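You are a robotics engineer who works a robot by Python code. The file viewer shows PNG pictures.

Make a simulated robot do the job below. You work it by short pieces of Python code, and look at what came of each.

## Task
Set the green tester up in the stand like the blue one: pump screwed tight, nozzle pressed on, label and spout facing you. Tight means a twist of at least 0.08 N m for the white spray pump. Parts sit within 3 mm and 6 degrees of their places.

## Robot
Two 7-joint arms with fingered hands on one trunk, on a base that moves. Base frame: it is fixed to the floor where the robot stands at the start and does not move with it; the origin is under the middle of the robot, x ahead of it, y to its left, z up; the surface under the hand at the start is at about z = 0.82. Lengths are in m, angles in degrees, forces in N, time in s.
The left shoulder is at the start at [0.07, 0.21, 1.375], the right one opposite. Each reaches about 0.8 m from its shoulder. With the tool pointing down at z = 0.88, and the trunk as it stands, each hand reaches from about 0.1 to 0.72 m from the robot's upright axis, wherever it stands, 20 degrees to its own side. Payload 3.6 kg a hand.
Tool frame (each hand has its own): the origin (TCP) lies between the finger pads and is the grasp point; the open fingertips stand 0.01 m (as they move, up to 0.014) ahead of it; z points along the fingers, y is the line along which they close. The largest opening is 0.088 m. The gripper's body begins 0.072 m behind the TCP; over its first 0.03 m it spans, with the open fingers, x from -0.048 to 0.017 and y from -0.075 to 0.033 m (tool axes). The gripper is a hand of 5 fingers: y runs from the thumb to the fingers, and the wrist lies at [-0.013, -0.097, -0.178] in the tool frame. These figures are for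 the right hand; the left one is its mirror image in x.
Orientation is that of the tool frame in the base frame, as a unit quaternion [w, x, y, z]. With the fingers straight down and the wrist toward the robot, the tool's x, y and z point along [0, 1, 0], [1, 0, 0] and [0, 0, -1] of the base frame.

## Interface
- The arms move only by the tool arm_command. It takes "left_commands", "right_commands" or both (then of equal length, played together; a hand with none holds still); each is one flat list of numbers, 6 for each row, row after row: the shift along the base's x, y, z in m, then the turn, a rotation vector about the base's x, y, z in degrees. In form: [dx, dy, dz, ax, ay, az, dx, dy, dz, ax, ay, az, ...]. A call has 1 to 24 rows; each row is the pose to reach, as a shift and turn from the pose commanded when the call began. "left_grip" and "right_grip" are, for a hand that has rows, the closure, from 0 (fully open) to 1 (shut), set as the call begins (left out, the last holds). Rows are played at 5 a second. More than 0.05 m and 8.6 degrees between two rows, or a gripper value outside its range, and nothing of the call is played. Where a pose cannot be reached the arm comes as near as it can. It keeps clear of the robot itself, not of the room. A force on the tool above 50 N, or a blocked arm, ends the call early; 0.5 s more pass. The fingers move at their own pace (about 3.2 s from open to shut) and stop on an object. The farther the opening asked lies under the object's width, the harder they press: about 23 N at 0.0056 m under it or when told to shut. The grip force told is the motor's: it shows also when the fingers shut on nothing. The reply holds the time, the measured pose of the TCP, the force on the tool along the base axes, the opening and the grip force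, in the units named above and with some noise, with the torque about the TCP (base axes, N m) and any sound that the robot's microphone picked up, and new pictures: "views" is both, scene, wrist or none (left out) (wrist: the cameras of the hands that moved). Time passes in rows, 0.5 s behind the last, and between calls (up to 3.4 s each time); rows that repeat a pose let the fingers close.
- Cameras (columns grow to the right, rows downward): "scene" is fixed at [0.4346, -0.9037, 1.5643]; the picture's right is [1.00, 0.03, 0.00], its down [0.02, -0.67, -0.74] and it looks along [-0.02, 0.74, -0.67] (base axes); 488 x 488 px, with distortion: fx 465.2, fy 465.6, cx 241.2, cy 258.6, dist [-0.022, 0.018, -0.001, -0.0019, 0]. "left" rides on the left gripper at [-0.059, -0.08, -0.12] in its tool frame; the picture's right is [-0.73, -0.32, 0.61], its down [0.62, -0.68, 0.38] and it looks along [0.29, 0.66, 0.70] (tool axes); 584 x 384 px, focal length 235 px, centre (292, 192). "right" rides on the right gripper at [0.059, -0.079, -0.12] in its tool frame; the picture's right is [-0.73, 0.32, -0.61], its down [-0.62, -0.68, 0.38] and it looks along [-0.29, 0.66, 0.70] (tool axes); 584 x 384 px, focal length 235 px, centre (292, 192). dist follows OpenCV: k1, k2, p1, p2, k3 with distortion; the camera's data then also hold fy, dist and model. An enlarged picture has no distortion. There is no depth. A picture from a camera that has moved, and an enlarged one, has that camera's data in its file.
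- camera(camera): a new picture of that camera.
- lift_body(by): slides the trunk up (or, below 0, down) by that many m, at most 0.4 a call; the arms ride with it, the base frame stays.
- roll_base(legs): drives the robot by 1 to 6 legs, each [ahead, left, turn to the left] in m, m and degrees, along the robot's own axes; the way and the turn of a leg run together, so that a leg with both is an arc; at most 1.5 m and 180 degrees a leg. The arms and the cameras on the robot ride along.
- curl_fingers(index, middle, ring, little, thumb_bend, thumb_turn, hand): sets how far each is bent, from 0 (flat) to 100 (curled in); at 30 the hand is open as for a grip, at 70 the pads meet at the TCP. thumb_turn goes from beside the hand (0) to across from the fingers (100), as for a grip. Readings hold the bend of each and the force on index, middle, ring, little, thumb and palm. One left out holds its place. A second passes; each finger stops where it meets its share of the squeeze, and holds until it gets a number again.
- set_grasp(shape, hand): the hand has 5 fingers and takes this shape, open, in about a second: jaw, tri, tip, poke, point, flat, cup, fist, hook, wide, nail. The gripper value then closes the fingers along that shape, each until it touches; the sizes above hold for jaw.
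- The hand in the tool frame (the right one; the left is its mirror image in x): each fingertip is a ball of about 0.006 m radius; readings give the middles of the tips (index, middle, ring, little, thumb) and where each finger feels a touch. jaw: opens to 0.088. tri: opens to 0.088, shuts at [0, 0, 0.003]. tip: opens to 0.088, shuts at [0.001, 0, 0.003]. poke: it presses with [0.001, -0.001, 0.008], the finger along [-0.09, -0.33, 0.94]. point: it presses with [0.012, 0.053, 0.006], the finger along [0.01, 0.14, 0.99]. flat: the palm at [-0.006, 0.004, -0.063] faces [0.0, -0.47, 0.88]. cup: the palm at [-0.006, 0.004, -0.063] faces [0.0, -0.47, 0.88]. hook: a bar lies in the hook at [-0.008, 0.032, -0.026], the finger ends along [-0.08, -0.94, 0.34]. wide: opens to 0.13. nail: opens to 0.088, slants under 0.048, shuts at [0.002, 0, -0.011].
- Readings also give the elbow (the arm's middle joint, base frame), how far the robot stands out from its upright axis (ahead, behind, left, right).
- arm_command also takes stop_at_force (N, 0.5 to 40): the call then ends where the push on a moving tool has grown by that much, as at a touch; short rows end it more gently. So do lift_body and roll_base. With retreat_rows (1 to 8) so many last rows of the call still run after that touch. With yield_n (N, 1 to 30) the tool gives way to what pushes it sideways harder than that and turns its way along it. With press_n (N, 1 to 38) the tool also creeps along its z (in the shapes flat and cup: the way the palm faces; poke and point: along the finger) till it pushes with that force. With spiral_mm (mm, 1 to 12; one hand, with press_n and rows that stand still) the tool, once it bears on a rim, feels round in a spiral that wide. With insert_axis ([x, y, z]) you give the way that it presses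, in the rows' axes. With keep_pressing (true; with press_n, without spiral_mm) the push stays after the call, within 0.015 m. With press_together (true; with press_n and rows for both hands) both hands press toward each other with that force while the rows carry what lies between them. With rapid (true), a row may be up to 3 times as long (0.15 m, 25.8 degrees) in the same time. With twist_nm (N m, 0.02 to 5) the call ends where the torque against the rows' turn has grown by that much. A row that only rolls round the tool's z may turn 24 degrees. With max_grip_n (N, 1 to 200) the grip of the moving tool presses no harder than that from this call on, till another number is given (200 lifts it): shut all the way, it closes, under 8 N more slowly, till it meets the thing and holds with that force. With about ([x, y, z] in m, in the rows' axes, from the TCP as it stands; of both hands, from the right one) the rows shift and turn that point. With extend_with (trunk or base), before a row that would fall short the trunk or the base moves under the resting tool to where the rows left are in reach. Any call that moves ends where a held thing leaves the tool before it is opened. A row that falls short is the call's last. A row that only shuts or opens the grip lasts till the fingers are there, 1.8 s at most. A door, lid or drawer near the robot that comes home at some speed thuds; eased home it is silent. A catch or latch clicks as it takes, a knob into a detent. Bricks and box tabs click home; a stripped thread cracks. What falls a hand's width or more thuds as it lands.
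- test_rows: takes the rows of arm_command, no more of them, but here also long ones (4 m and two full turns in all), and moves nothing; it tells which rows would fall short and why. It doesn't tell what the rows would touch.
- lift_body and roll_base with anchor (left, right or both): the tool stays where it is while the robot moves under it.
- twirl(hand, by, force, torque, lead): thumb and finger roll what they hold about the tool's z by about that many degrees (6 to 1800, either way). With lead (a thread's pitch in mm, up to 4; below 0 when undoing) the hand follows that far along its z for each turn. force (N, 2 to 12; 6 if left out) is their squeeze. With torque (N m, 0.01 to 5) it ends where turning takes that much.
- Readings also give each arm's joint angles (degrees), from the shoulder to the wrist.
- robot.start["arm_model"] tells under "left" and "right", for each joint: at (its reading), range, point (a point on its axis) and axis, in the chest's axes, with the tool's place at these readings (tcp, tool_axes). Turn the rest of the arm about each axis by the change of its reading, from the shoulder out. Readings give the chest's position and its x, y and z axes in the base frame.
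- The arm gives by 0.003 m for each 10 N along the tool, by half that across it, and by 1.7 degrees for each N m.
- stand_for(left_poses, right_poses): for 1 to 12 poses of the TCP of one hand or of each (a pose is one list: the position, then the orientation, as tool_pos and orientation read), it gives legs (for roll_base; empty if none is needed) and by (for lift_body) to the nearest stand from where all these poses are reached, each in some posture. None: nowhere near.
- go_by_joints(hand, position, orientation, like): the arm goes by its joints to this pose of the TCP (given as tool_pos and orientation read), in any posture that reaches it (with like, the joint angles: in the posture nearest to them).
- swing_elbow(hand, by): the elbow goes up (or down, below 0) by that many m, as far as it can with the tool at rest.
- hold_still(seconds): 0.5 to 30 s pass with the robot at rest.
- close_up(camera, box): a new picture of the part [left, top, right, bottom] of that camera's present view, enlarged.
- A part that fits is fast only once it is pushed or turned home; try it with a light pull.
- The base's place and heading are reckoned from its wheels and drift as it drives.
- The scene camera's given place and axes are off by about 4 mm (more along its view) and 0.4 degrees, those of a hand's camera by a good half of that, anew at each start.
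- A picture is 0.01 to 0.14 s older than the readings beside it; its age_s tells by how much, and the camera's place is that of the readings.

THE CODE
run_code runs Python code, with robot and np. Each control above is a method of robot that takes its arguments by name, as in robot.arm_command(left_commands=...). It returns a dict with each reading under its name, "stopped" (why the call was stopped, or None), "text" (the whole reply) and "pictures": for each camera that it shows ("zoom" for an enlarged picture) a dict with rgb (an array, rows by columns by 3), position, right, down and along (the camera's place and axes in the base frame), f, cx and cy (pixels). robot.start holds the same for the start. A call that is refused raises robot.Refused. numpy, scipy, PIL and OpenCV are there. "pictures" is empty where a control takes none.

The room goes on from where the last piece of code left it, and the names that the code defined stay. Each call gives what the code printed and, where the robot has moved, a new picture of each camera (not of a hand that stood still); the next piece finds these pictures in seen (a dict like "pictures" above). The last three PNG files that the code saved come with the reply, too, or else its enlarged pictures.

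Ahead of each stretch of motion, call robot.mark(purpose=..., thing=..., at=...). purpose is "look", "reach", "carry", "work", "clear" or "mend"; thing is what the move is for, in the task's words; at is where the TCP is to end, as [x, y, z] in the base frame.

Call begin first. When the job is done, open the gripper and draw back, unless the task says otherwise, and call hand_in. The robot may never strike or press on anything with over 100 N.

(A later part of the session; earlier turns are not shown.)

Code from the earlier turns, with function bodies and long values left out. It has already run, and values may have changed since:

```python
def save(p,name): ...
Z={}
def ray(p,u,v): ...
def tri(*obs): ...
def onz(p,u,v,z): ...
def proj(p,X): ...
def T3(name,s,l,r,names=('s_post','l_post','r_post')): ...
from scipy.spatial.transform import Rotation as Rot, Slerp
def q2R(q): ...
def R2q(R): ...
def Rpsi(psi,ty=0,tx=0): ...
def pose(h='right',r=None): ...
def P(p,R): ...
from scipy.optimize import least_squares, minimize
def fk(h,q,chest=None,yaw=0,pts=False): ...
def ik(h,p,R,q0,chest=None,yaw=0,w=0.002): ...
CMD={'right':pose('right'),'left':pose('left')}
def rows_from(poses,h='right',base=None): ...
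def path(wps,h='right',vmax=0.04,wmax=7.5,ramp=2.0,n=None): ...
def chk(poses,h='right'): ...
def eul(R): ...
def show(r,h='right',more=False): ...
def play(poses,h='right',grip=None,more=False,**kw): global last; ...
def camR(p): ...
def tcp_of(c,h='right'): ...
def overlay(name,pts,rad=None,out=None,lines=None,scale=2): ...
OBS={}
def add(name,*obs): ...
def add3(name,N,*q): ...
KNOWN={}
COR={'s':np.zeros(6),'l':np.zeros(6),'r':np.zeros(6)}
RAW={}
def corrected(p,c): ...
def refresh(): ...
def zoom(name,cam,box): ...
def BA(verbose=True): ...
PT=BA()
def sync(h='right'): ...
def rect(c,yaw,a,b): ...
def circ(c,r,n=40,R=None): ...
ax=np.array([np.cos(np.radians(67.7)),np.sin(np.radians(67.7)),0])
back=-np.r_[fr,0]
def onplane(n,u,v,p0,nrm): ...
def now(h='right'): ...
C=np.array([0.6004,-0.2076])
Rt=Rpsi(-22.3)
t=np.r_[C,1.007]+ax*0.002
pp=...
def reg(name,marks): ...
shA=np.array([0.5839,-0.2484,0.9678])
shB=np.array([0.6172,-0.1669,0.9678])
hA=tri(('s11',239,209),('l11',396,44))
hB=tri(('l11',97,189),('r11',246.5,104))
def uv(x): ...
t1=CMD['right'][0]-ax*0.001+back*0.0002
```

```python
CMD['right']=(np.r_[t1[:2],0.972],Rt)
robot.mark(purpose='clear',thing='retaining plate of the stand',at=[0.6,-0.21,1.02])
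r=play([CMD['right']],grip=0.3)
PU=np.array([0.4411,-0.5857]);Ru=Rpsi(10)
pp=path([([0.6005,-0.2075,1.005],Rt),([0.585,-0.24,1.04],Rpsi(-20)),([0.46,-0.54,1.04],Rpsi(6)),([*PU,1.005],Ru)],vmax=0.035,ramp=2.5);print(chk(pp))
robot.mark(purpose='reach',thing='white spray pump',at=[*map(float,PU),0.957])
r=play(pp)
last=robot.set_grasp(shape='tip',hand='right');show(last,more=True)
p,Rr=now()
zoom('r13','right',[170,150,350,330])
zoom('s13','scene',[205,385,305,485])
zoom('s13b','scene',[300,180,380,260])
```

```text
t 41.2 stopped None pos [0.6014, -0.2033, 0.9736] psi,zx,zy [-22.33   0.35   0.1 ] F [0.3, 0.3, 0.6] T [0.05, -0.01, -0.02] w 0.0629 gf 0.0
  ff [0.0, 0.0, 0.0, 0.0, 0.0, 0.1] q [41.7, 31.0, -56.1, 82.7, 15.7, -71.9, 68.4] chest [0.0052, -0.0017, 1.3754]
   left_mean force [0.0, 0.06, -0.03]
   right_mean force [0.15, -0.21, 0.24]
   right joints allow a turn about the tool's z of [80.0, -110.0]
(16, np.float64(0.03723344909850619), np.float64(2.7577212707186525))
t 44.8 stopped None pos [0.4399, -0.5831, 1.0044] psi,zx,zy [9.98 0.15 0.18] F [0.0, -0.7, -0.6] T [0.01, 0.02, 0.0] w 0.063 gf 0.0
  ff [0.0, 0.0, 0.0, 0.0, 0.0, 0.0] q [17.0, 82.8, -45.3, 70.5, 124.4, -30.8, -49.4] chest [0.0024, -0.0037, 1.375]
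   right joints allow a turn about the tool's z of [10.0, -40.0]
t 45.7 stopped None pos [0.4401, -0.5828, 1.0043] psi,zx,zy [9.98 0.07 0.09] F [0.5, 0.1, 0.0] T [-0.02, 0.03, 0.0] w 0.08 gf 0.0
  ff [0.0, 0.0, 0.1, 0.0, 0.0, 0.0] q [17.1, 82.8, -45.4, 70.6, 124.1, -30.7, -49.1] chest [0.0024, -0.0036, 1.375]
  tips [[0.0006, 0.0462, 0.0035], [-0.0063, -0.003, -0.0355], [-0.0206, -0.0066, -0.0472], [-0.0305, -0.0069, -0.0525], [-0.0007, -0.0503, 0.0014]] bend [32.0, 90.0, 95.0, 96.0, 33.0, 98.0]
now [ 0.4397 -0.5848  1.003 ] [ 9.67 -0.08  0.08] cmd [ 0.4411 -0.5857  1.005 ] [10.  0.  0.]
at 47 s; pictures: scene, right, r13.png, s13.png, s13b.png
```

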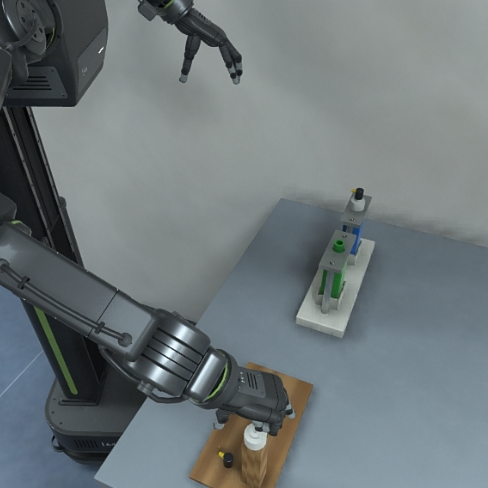

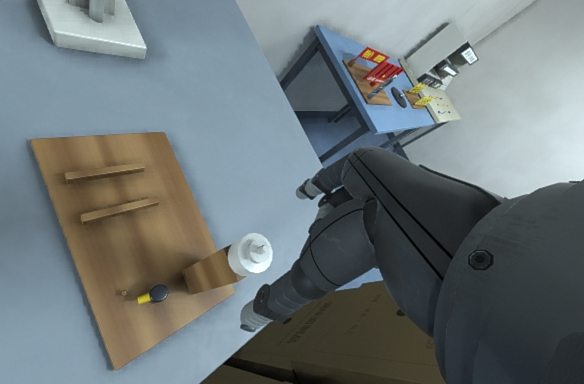

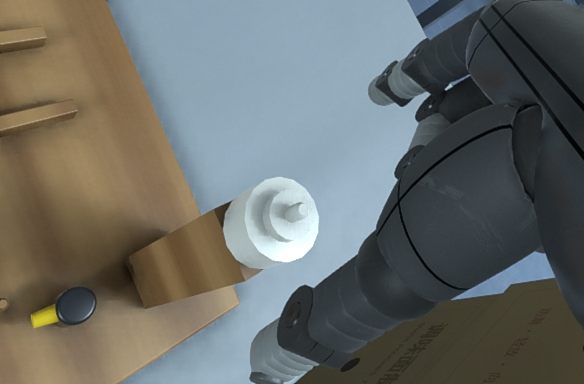

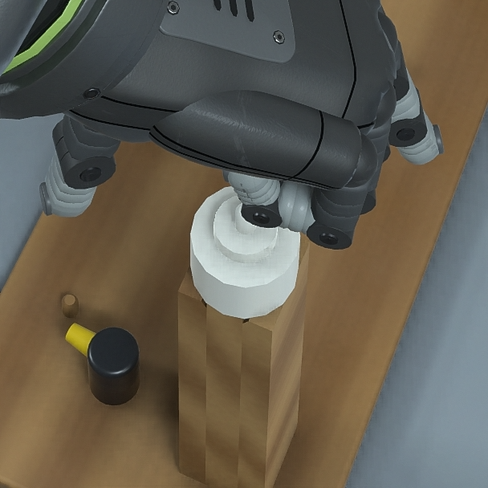

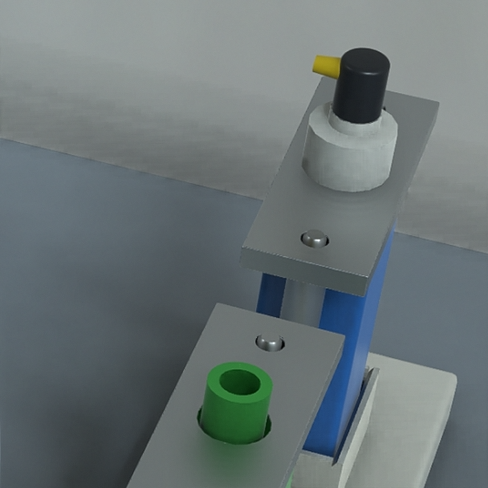

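```python
xh=Rr.apply([1,0,0])
for uvv in ((407,164),(430,107)):
    print(Rr.inv().apply(onplane('r13',*uvv,p+xh*(-0.0005),xh)-p))
for n,uvv in (('stem',(302,210)),('boss',(291,215)),('collar',(281,219.5)),('noz top',(79,304))):
    x,e=tri(*OBS[n],('r13',*uvv));print(n,x,e,onz('r13',*uvv,PT[n][2]+0.0005))
tips=[p+Rr.apply(t) for t in last['right_fingertips']]
L=[circ([*PU,0.9634],0.0145),circ([*PU,0.9447],0.0145),circ([*PU,0.9688],0.0085),circ([*PU,0.9773],0.002)]
overlay('s13',tips,0.006,lines=L);overlay('r13',tips,0.006,lines=L)
Cb=PT['b noz'][:2]
L=[circ([*Cb,0.9775],0.0145),circ([*Cb,0.9965],0.0145),circ([*Cb,1.002],0.0085),circ([*Cb,1.024],0.008),circ([*C,0.9928],0.01)]
overlay('s13b',[],lines=L)
```

```text
[-0.0005  0.0008 -0.0284]
[-0.0005  0.022  -0.0302]
stem [ 0.4408 -0.5854  0.977 ] [0.2, 0.5, 0.6] [ 0.4396 -0.5851  0.9778]
boss [ 0.441  -0.5855  0.9687] [0.3, 0.2, 0.5] [ 0.4401 -0.5855  0.9693]
collar [ 0.4407 -0.5855  0.9629] [0.5, 0.7, 1.0] [ 0.439  -0.585   0.9639]
noz top [ 0.4002 -0.5642  0.8448] [0.1, 0.2, 0.3] [ 0.4    -0.5644  0.8452]
at 47 s; pictures: o_s13.png, o_r13.png, o_s13b.png
```

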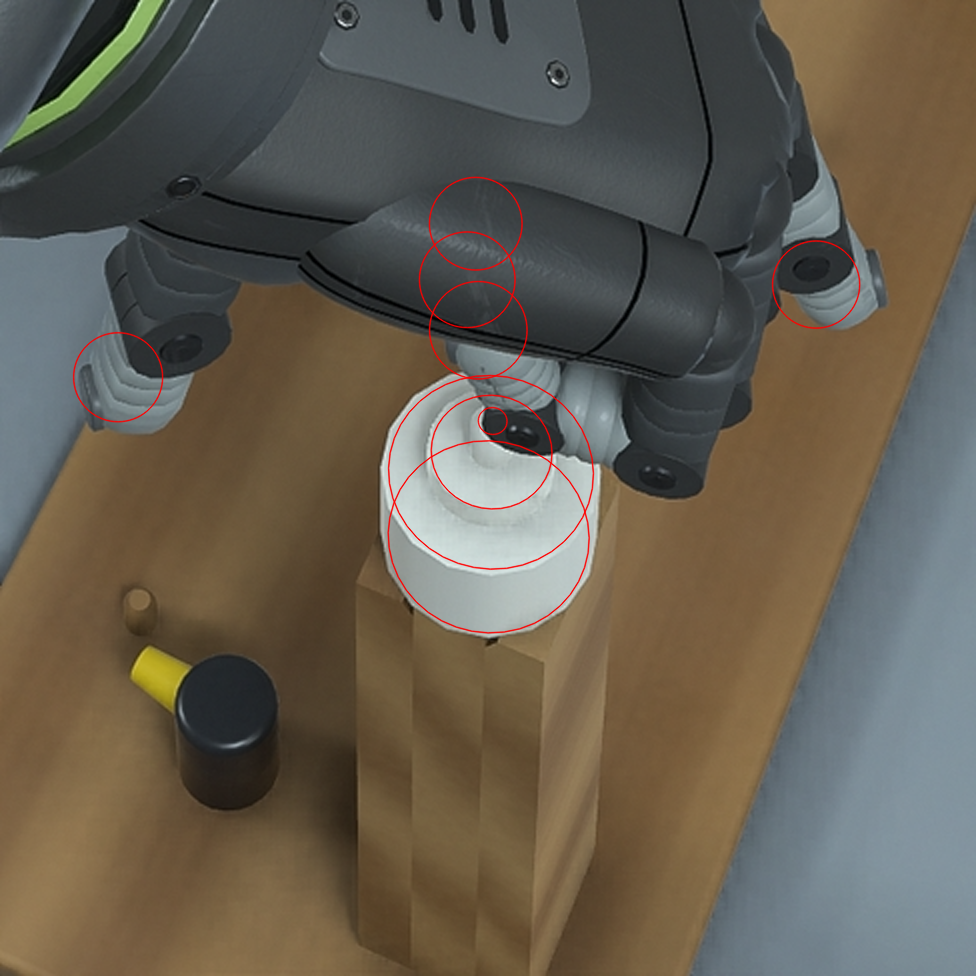

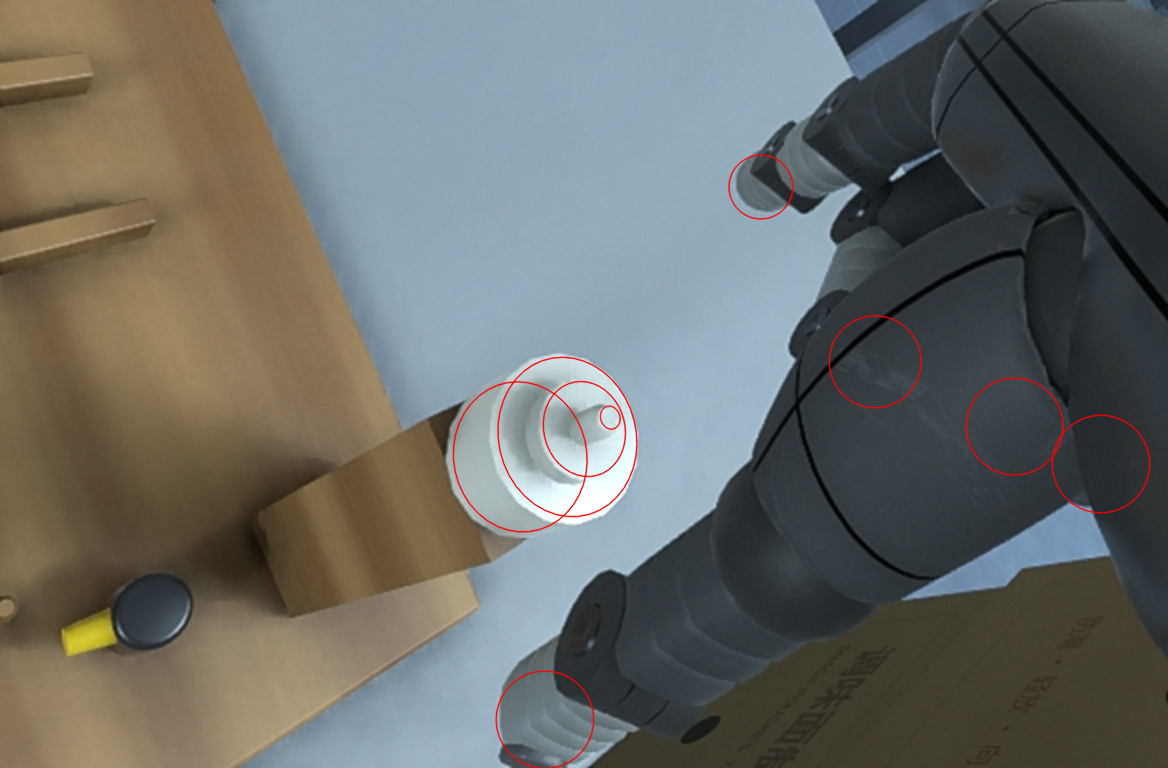

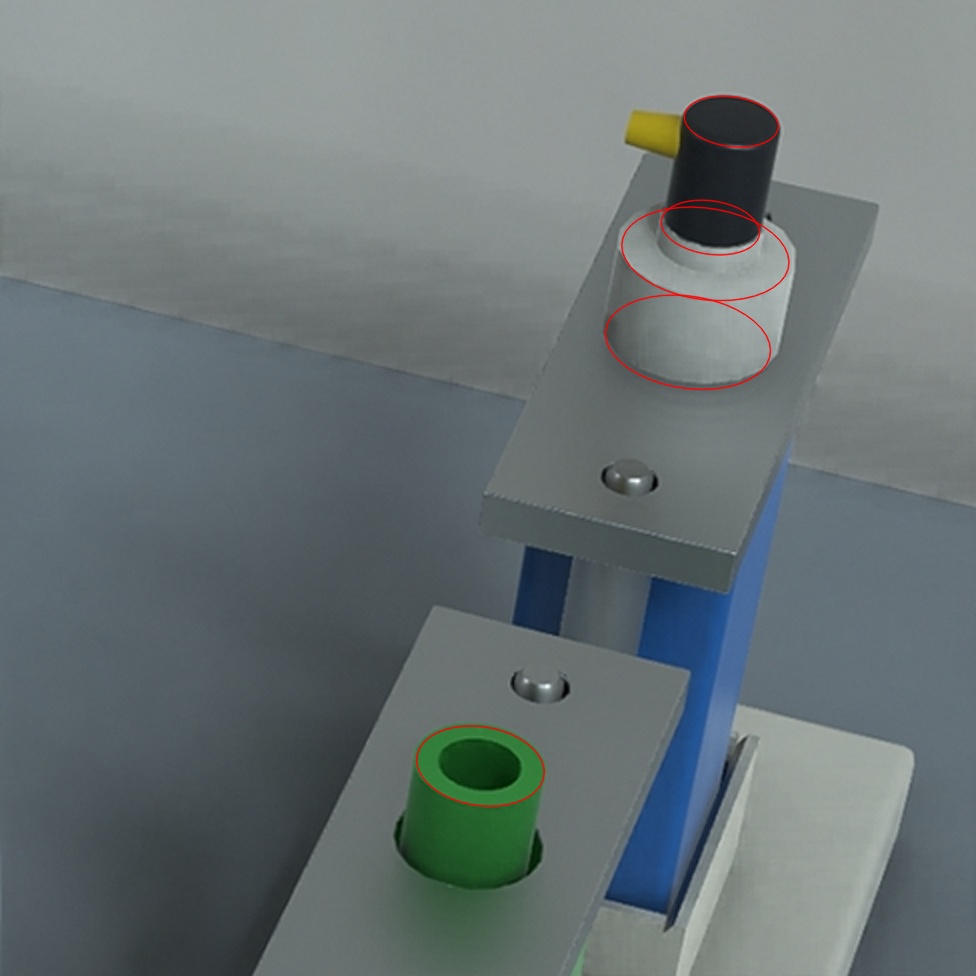

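```python
g=np.r_[PU,0.9585]
r=play([(g+[0,0,d],Ru) for d in (0.040,0.030,0.020,0.011,0.005,0.001,0)],grip=0.5,stop_at_force=5,more=True)
p,Rr=now()
zoom('r14','right',[225,170,345,310])
zoom('s14','scene',[215,400,295,480])
tips=[p+Rr.apply(t) for t in last['right_fingertips']]
L=[circ([*p[:2],0.9634],0.0152),circ([*p[:2],0.9447],0.0152),circ([*p[:2],0.9688],0.009),circ([*p[:2],0.9773],0.002)]
overlay('s14',[tips[0],tips[4]],0.006,lines=L);overlay('r14',[tips[0],tips[4]],0.006,lines=L)
```

```text
t 51.3 stopped None pos [0.4425, -0.5828, 0.9607] psi,zx,zy [9.98 0.07 0.09] F [0.8, 0.1, 1.7] T [0.03, -0.01, -0.01] w 0.045 gf 0.0
  ff [0.1, 0.0, 0.1, 0.1, 0.0, 0.1] q [16.8, 75.3, -44.4, 62.9, 123.7, -30.9, -54.6] chest [0.0025, -0.0036, 1.375]
   right joints allow a turn about the tool's z of [10.0, -30.0]
  tips [[0.0002, 0.0274, 0.004], [-0.0061, -0.0027, -0.0399], [-0.0206, -0.0066, -0.0472], [-0.0305, -0.0069, -0.0525], [0.0002, -0.0289, 0.0028]] bend [49.0, 93.0, 95.0, 96.0, 49.0, 100.0]
now [ 0.4412 -0.584   0.9576] [ 9.72 -0.15  0.12] cmd [ 0.4411 -0.5857  0.9585] [10.  0.  0.]
at 51 s; pictures: scene, right, s14.png, o_s14.png, o_r14.png
```

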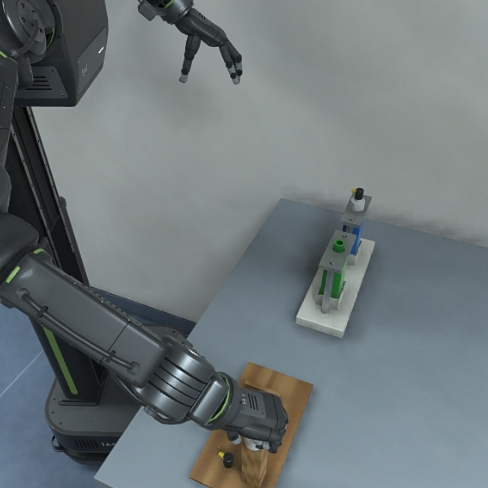

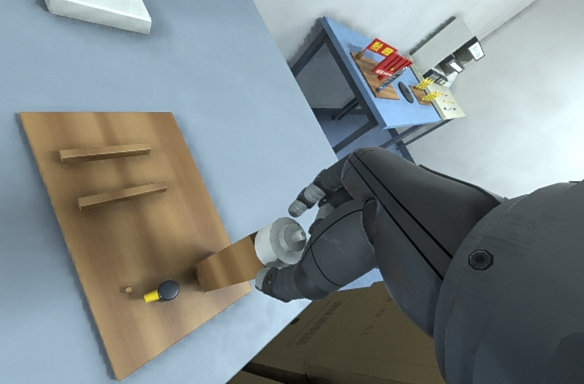

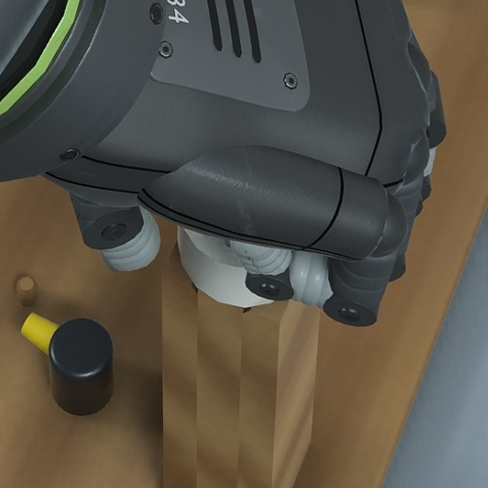

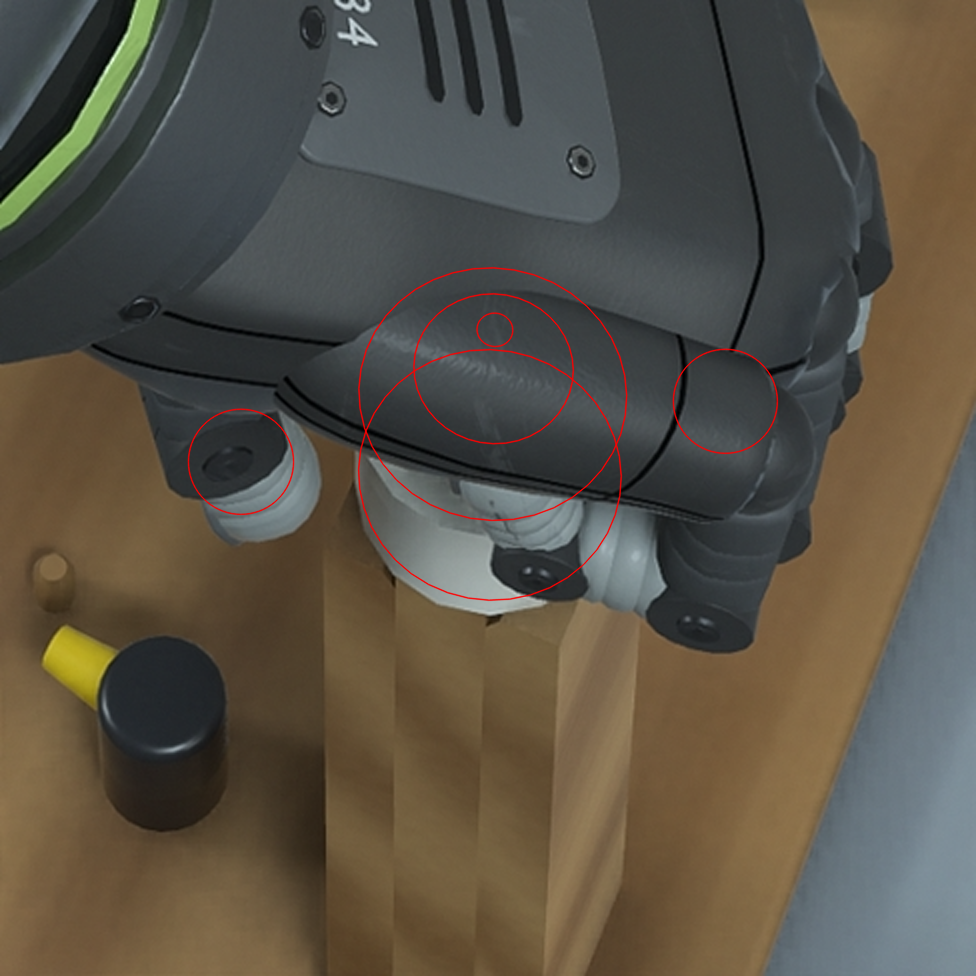

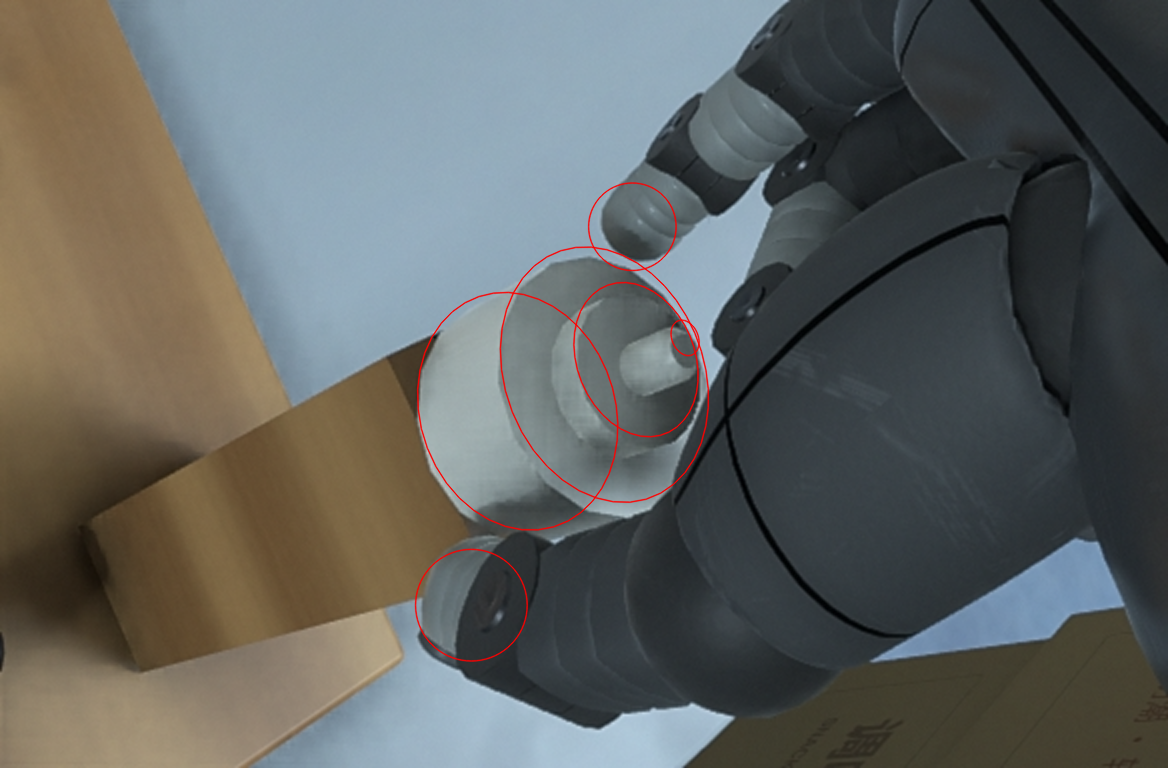

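```python
tips14=tips
add('tipT14',('s14',131,243.5),('r14',237,300));KNOWN['tipT14']=(tips[4],0.0012)
g=g+np.array([-0.0013,0,0.0003])
r=play([(g,Ru)]*5,grip=1.0,max_grip_n=10,more=True)
p,Rr=now()
zoom('r15','right',[225,170,345,310])
tips=[p+Rr.apply(t) for t in last['right_fingertips']]
def pump_lines(top,R=None):
    R=R or Rot.identity();top=np.array(top)
    return [circ(top+R.apply([0,0,d]),r_,R=R) for d,r_ in ((0,0.0152),(-0.0187,0.0152),(0.0054,0.009),(0.0139,0.002))]
overlay('r15',[tips[0],tips[4]],0.006,lines=pump_lines(p+[0,0,0.007]))
```

```text
t 52.9 stopped None pos [0.4402, -0.5847, 0.9603] psi,zx,zy [9.98 0.07 0.09] F [-0.6, -0.3, 0.1] T [0.0, -0.02, 0.02] w 0.0262 gf 9.7
  ff [9.1, 0.1, 0.0, 0.1, 9.1, 0.0] q [16.0, 75.7, -44.1, 63.4, 124.3, -30.6, -55.0] chest [0.0025, -0.0036, 1.375]
   left_mean force [0.11, 0.02, 0.18]
   right_mean force [0.28, 0.0, 0.24]
   right_touch [[-0.0004, 0.0152, 0.0034], None, None, None, [0.0011, -0.0161, 0.0023]]
   right joints allow a turn about the tool's z of [10.0, -30.0]
  tips [[0.0011, 0.0175, 0.003], [-0.0074, -0.0029, -0.0436], [-0.0211, -0.0066, -0.05], [-0.03, -0.0068, -0.0543], [0.0005, -0.0198, 0.0018]] bend [59.0, 97.0, 98.0, 99.0, 57.0, 100.0]
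now [ 0.4393 -0.5853  0.9588] [ 9.65 -0.12  0.04] cmd [ 0.4398 -0.5857  0.9588] [10.  0.  0.]
at 53 s; pictures: scene, right, r15.png, o_r15.png
```

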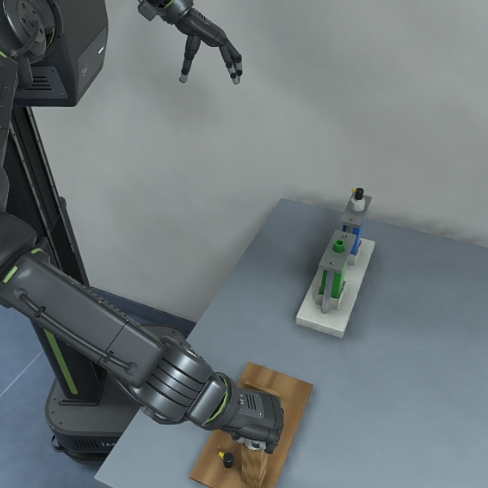

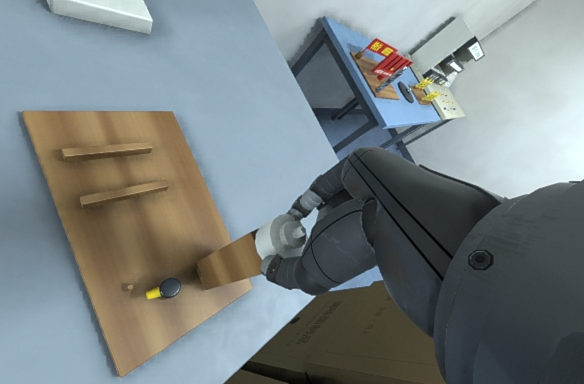

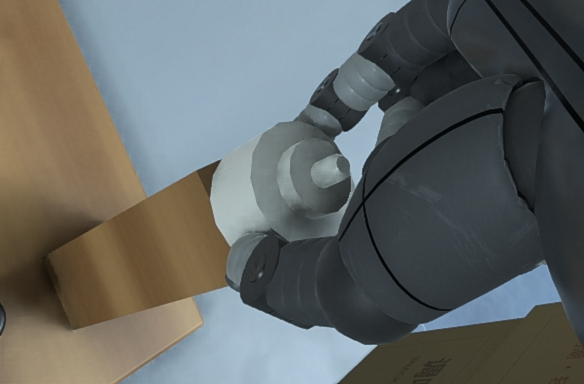

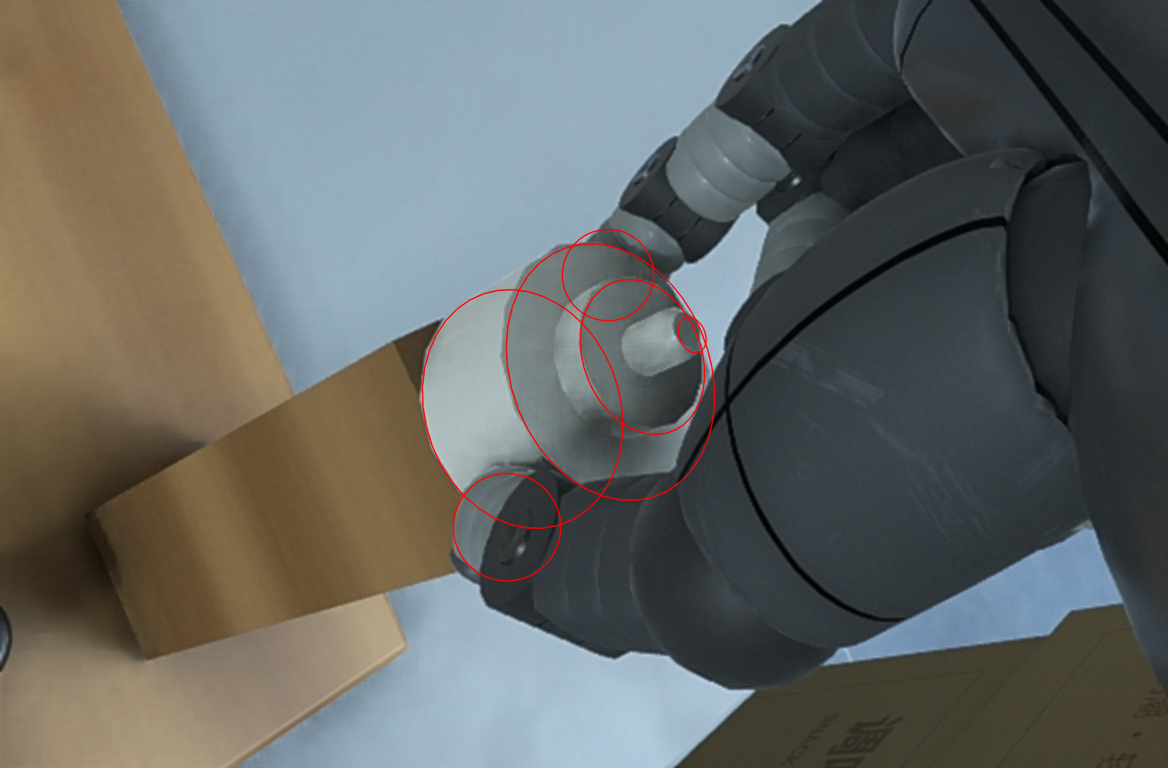

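```python
robot.mark(purpose='carry',thing='white spray pump',at=[0.6004,-0.2074,0.998])
r=play(path([(g+[0,0,0.132],Ru)],vmax=0.014,ramp=3),more=True)
p,Rr=now()
zoom('r16','right',[170,170,345,310])
zoom('s16','scene',[200,345,310,455])
```

```text
t 55.8 stopped None pos [0.4389, -0.584, 1.0911] psi,zx,zy [9.98 0.07 0.09] F [0.4, -0.7, -0.5] T [0.0, 0.0, 0.06] w 0.0249 gf 9.8
  ff [8.7, 0.0, 0.0, 0.1, 8.6, 0.0] q [17.5, 94.0, -42.2, 79.6, 124.5, -34.6, -41.4] chest [0.0024, -0.0036, 1.375]
   right_touch [[-0.0016, 0.0146, 0.0031], None, None, None, [0.0008, -0.0154, 0.0022]]
   right joints allow a turn about the tool's z of [10.0, -40.0]
  tips [[-0.0002, 0.0179, 0.0032], [-0.007, -0.0019, -0.0493], [-0.0205, -0.004, -0.0552], [-0.0307, -0.0059, -0.059], [0.0005, -0.0198, 0.0018]] bend [59.0, 100.0, 100.0, 100.0, 57.0, 100.0]
now [ 0.4396 -0.5856  1.0898] [ 9.72 -0.2   0.06] cmd [ 0.4398 -0.5857  1.0908] [10.  0.  0.]
at 56 s; pictures: scene, right, r16.png, s16.png
```

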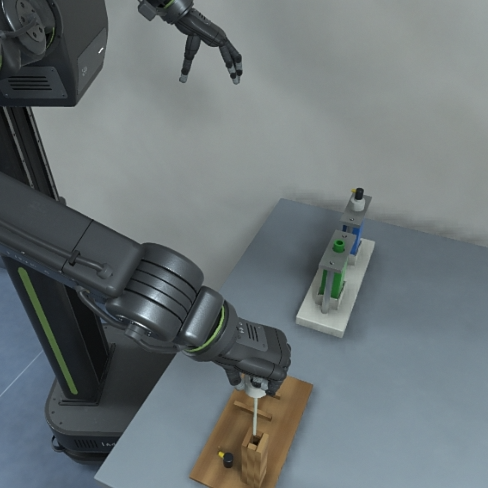

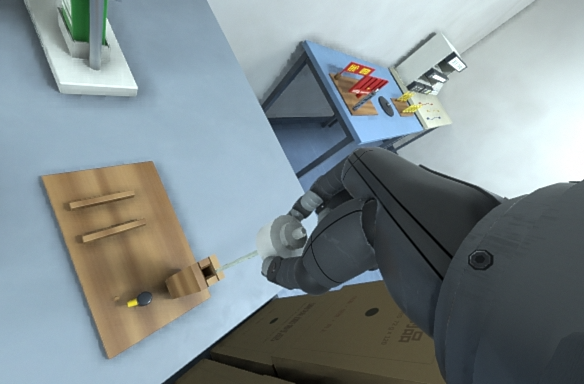

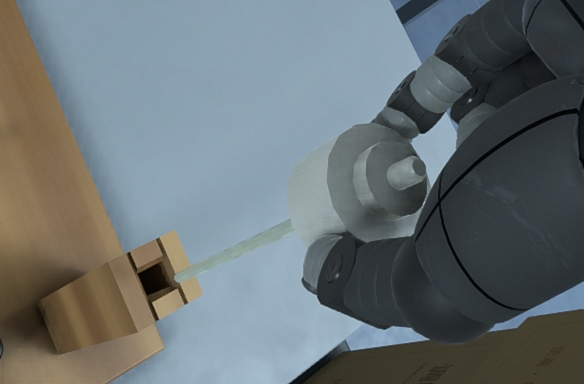

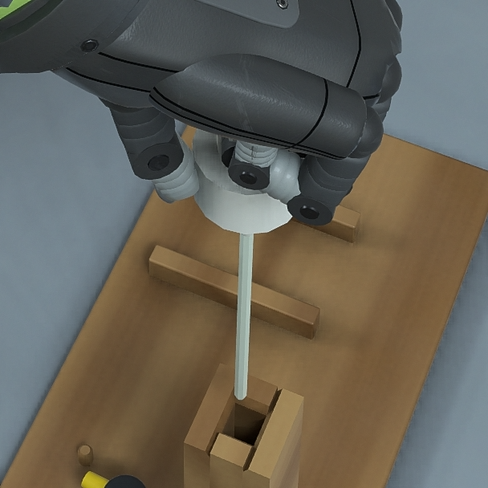

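```python
tt,e=tri(('s16',240.5,395),('r16',178,277));print(tt,e,Rr.inv().apply(tt-p))
print('hole',tri(('s16',245,425),('r16',155,278)))
for psi in (20,35,50):
    Rt=Rpsi(psi)
    pp=path([([0.47,-0.52,1.125],Rpsi(10+(psi-10)*0.2)),([0.59,-0.23,1.14],Rpsi(psi-1)),([*C,1.128],Rt)],vmax=0.03,ramp=3)
    r=robot.test_rows(right_commands=rows_from(pp+[([*C,1.06],Rt),([*C,0.99],Rt)]));print(psi,chk(pp),r['text'])
```

```text
[ 0.4396 -0.5881  0.9651] [0.2, 0.2] [-0.0027 -0.      0.1247]
hole (array([ 0.4415, -0.5857,  0.9416]), [0.1, 0.1])
20 (18, np.float64(0.02898920968349183), np.float64(0.7028530135882382)) every row is in reach
right fingertips at the last pose, as now bent (base frame): [[0.617, -0.2, 0.988], [0.6, -0.214, 1.04], [0.603, -0.228, 1.046], [0.606, -0.237, 1.05], [0.581, -0.213, 0.989]]
35 (18, np.float64(0.02898920968349183), np.float64(1.7571325339706088)) every row is in reach
right fingertips at the last pose, as now bent (base frame): [[0.615, -0.196, 0.988], [0.602, -0.213, 1.04], [0.609, -0.226, 1.046], [0.614, -0.235, 1.05], [0.584, -0.218, 0.989]]
50 (18, np.float64(0.02898920968349183), np.float64(2.811412054352967)) every row is in reach
right fingertips at the last pose, as now bent (base frame): [[0.612, -0.193, 0.988], [0.604, -0.213, 1.04], [0.613, -0.223, 1.046], [0.621, -0.23, 1.05], [0.587, -0.222, 0.989]]
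at 56 s; pictures: scene
```

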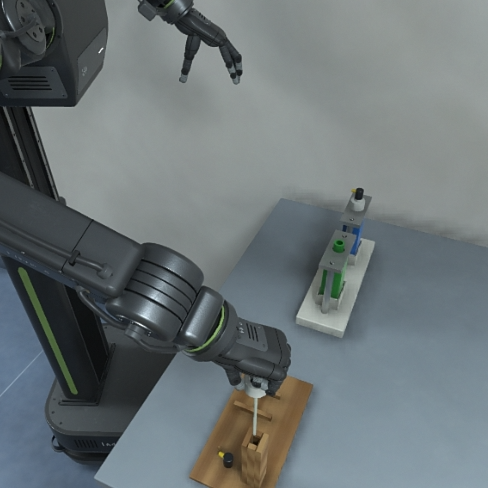

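```python
Rt=Rpsi(40);C=np.array([0.6004,-0.2074])
pp=path([([0.47,-0.52,1.125],Rpsi(16)),([0.59,-0.23,1.142],Rpsi(39)),([*C,1.129],Rt)],vmax=0.03,ramp=4);print(chk(pp))
r=play(pp,more=True)
p,Rr=now()
zoom('r17','right',[170,170,345,310])
zoom('s17','scene',[295,175,390,270])
zoom('l17','left',[325,40,455,150])
```

```text
(19, np.float64(0.029095401394563625), np.float64(2.103905970041038))
t 60.2 stopped None pos [0.6012, -0.2044, 1.1313] psi,zx,zy [39.69 -0.01  0.26] F [-0.4, 1.0, -0.7] T [-0.01, 0.01, 0.03] w 0.0249 gf 9.9
  ff [8.5, 0.1, 0.0, 0.0, 8.6, 0.0] q [53.4, 42.6, -45.6, 88.0, 68.0, -68.1, -8.8] chest [0.0051, -0.0016, 1.3744]
   right_touch [[-0.0006, 0.0138, 0.0022], None, None, None, [-0.0002, -0.0157, 0.0021]]
   right joints allow a turn about the tool's z of [130.0, -50.0]
  tips [[0.0004, 0.0173, 0.003], [-0.007, -0.0019, -0.0493], [-0.0205, -0.004, -0.0552], [-0.0307, -0.0059, -0.059], [0.0005, -0.0198, 0.0018]] bend [59.0, 100.0, 100.0, 100.0, 57.0, 100.0]
now [ 0.6013 -0.206   1.1296] [39.59 -0.32  0.17] cmd [ 0.6004 -0.2074  1.129 ] [40.  0.  0.]
at 60 s; pictures: scene, right, r17.png, s17.png, l17.png
```

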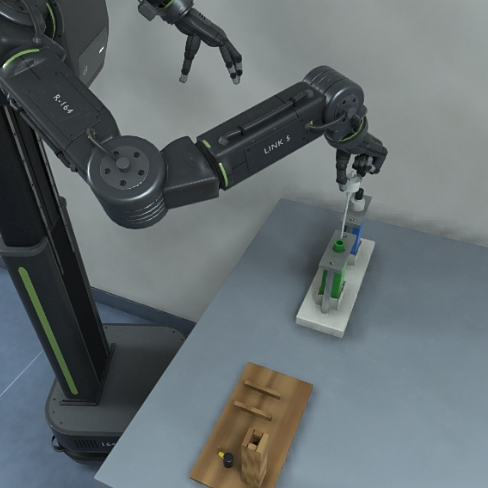

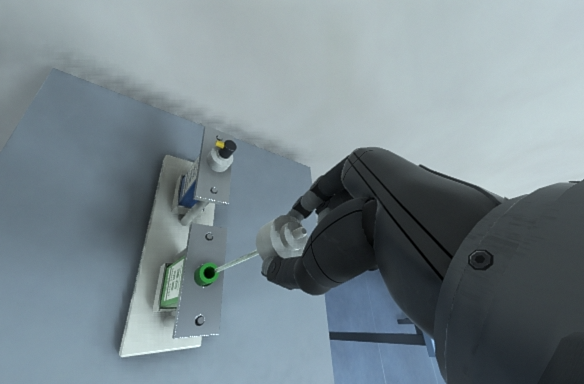

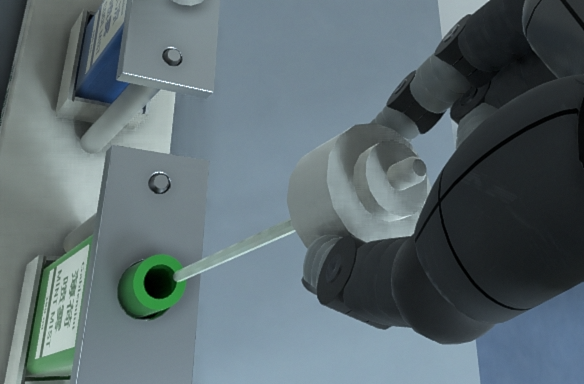

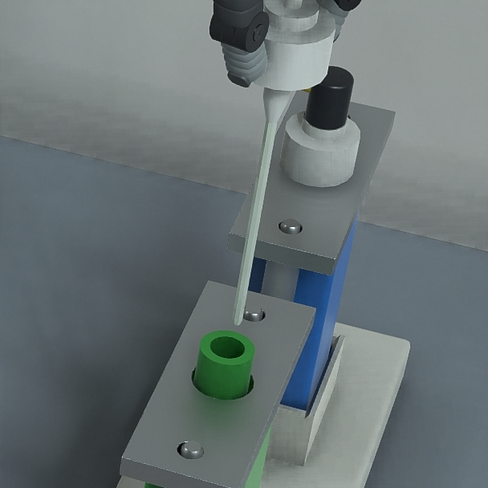

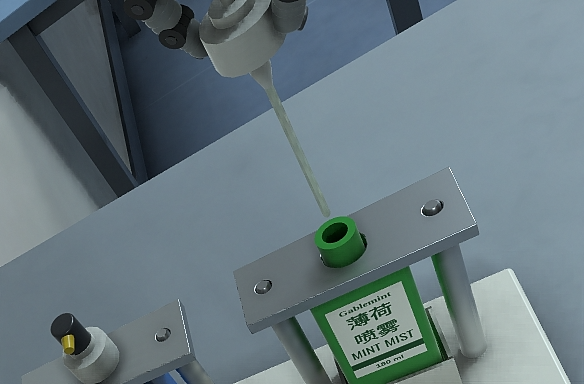

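```python
NK=np.array([0.6004,-0.2071,0.9928]);pinA=np.array([0.5839,-0.2485,0.980]);pinB=np.array([0.6172,-0.1671,0.980])
print('neck',tri(('s17',227,348),('l17',335,233),('r17',160,282.5)))
reg('l17',[(NK,335,233),(pinA,431,205),(pinB,261,285)]);reg('r17',[(NK,160,282.5),(pinB,162,180)])
tt,e=tri(('s17',238,320),('l17',325.5,212),('r17',178,277));print('tip',tt-NK,e)
t2,e=tri(('s17',272,124),('l17',270,90));print('root',t2-NK,e)
d=(t2-tt)/np.linalg.norm(t2-tt);print('axis',np.degrees(d[:2]),'at TCP height',tt+d*(p[2]-tt[2])/d[2]-NK)
```

```text
neck (array([ 0.6003, -0.2072,  0.9925]), [0.1, 0.4, 0.3])
reg l17 [ 0.1 -0.1  0. ] [-0.    0.04 -0.02] [-0.5  0.1 -0.1 -0.4  0.7  0.3]
reg r17 [0.1 0.  0.3] [-0.01  0.   -0.02] [ 0.6 -0.8 -0.6  0.9]
tip [ 0.0018 -0.001   0.0142] [0.3, 0.6, 0.6]
root [0.0015 0.     0.1005] [0.4, 0.4]
axis [-0.2    0.713] at TCP height [0.0014 0.0005 0.1368]
at 60 s; pictures: none, as the robot has not moved
```

```python
Rt=Rot.from_rotvec(np.cross(d,[0,0,1])*0.7)*Rpsi(40)
t=CMD['right'][0]+[-0.0014,-0.0004,0]
pp=[(np.r_[t[:2],z],Rt) for z in (1.126,1.121,1.114,1.105,1.094,1.081,1.067,1.053,1.040,1.029,1.021,1.016)]
r=play(pp,more=True)
p,Rr=now()
zoom('r18','right',[190,170,365,330])
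zoom('s18','scene',[300,200,380,280])
zoom('l18','left',[355,80,452,145])
```

```text
t 63.0 stopped None pos [0.5984, -0.208, 1.0163] psi,zx,zy [39.84 -0.23  0.87] F [0.8, -0.3, 0.5] T [0.01, -0.01, -0.03] w 0.025 gf 9.8
  ff [8.7, 0.0, 0.0, 0.0, 8.8, 0.0] q [44.2, 39.6, -48.7, 78.9, 66.2, -54.3, -16.6] chest [0.005, -0.0016, 1.3749]
   right_touch [[-0.0016, 0.0144, 0.0035], None, None, None, [-0.0001, -0.0165, 0.002]]
   right joints allow a turn about the tool's z of [70.0, -50.0]
  tips [[0.0004, 0.0173, 0.003], [-0.007, -0.0019, -0.0493], [-0.0205, -0.004, -0.0552], [-0.0307, -0.0059, -0.059], [0.0005, -0.0198, 0.0018]] bend [59.0, 100.0, 100.0, 100.0, 57.0, 100.0]
now [ 0.5993 -0.209   1.0162] [39.65 -0.35  0.71] cmd [ 0.599  -0.2078  1.016 ] [40.   -0.14  0.5 ]
at 63 s; pictures: scene, right, r18.png, s18.png, l18.png
```

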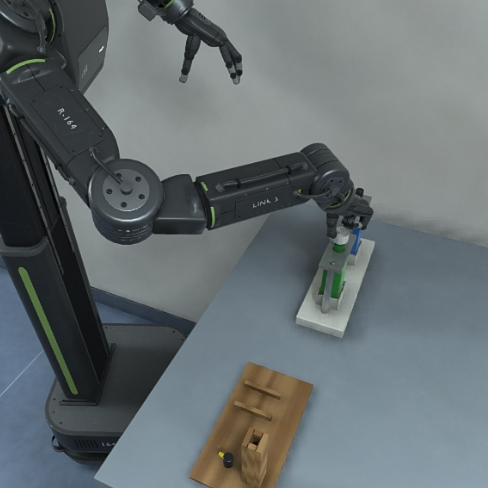

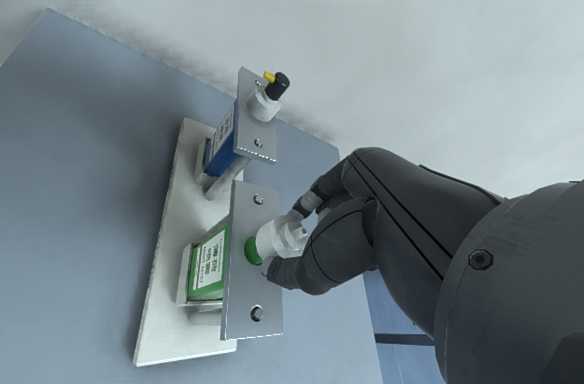

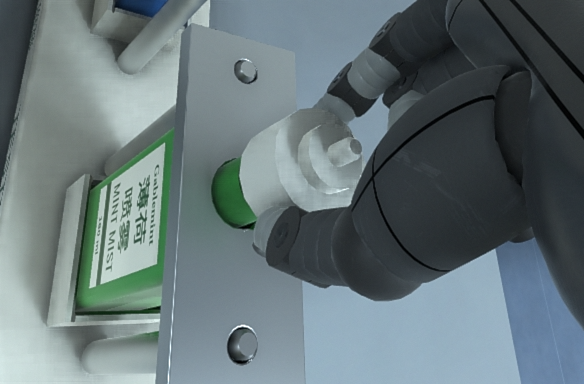

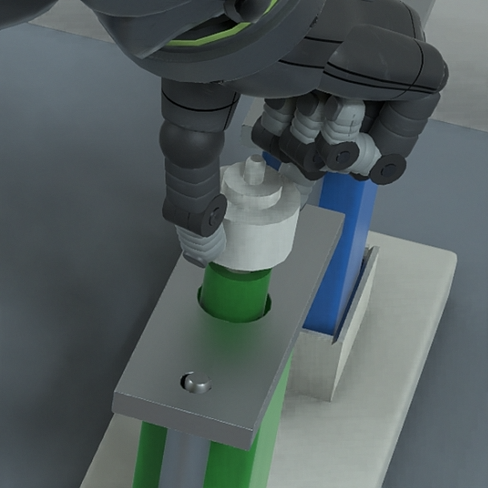

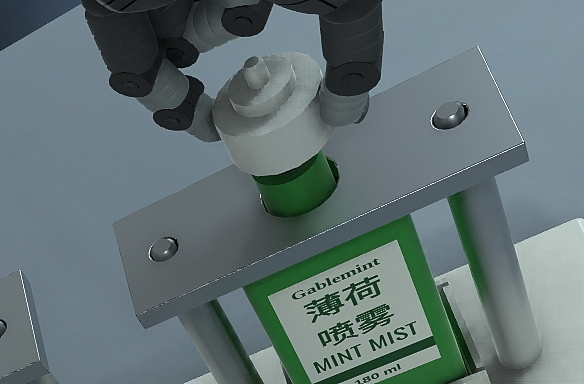

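```python
reg('l18',[(pinA,449,110),(pinB,161,246)]);reg('r18',[(pinA,248,345),(pinB,249,68)])
st,e=tri(('s18',256,159),('l18',251,62),('r18',356,146));print(st,st-NK,e)
for n in ('s18','l18','r18'):overlay(n,[],lines=pump_lines([*NK[:2],st[2]-0.0139]))
```

```text
reg l18 [ 0.1 -0.1  0.2] [-0.01  0.02 -0.03] [-0.6 -0.3  0.7  0.3]
reg r18 [-0.7  0.   0.3] [-0.   -0.05  0.01] [-0.1 -0.3 -0.2  0.4]
[ 0.5997 -0.209   1.035 ] [-0.0007 -0.0019  0.0422] [0.5, 0.3, 0.3]
at 63 s; pictures: o_s18.png, o_l18.png, o_r18.png
```

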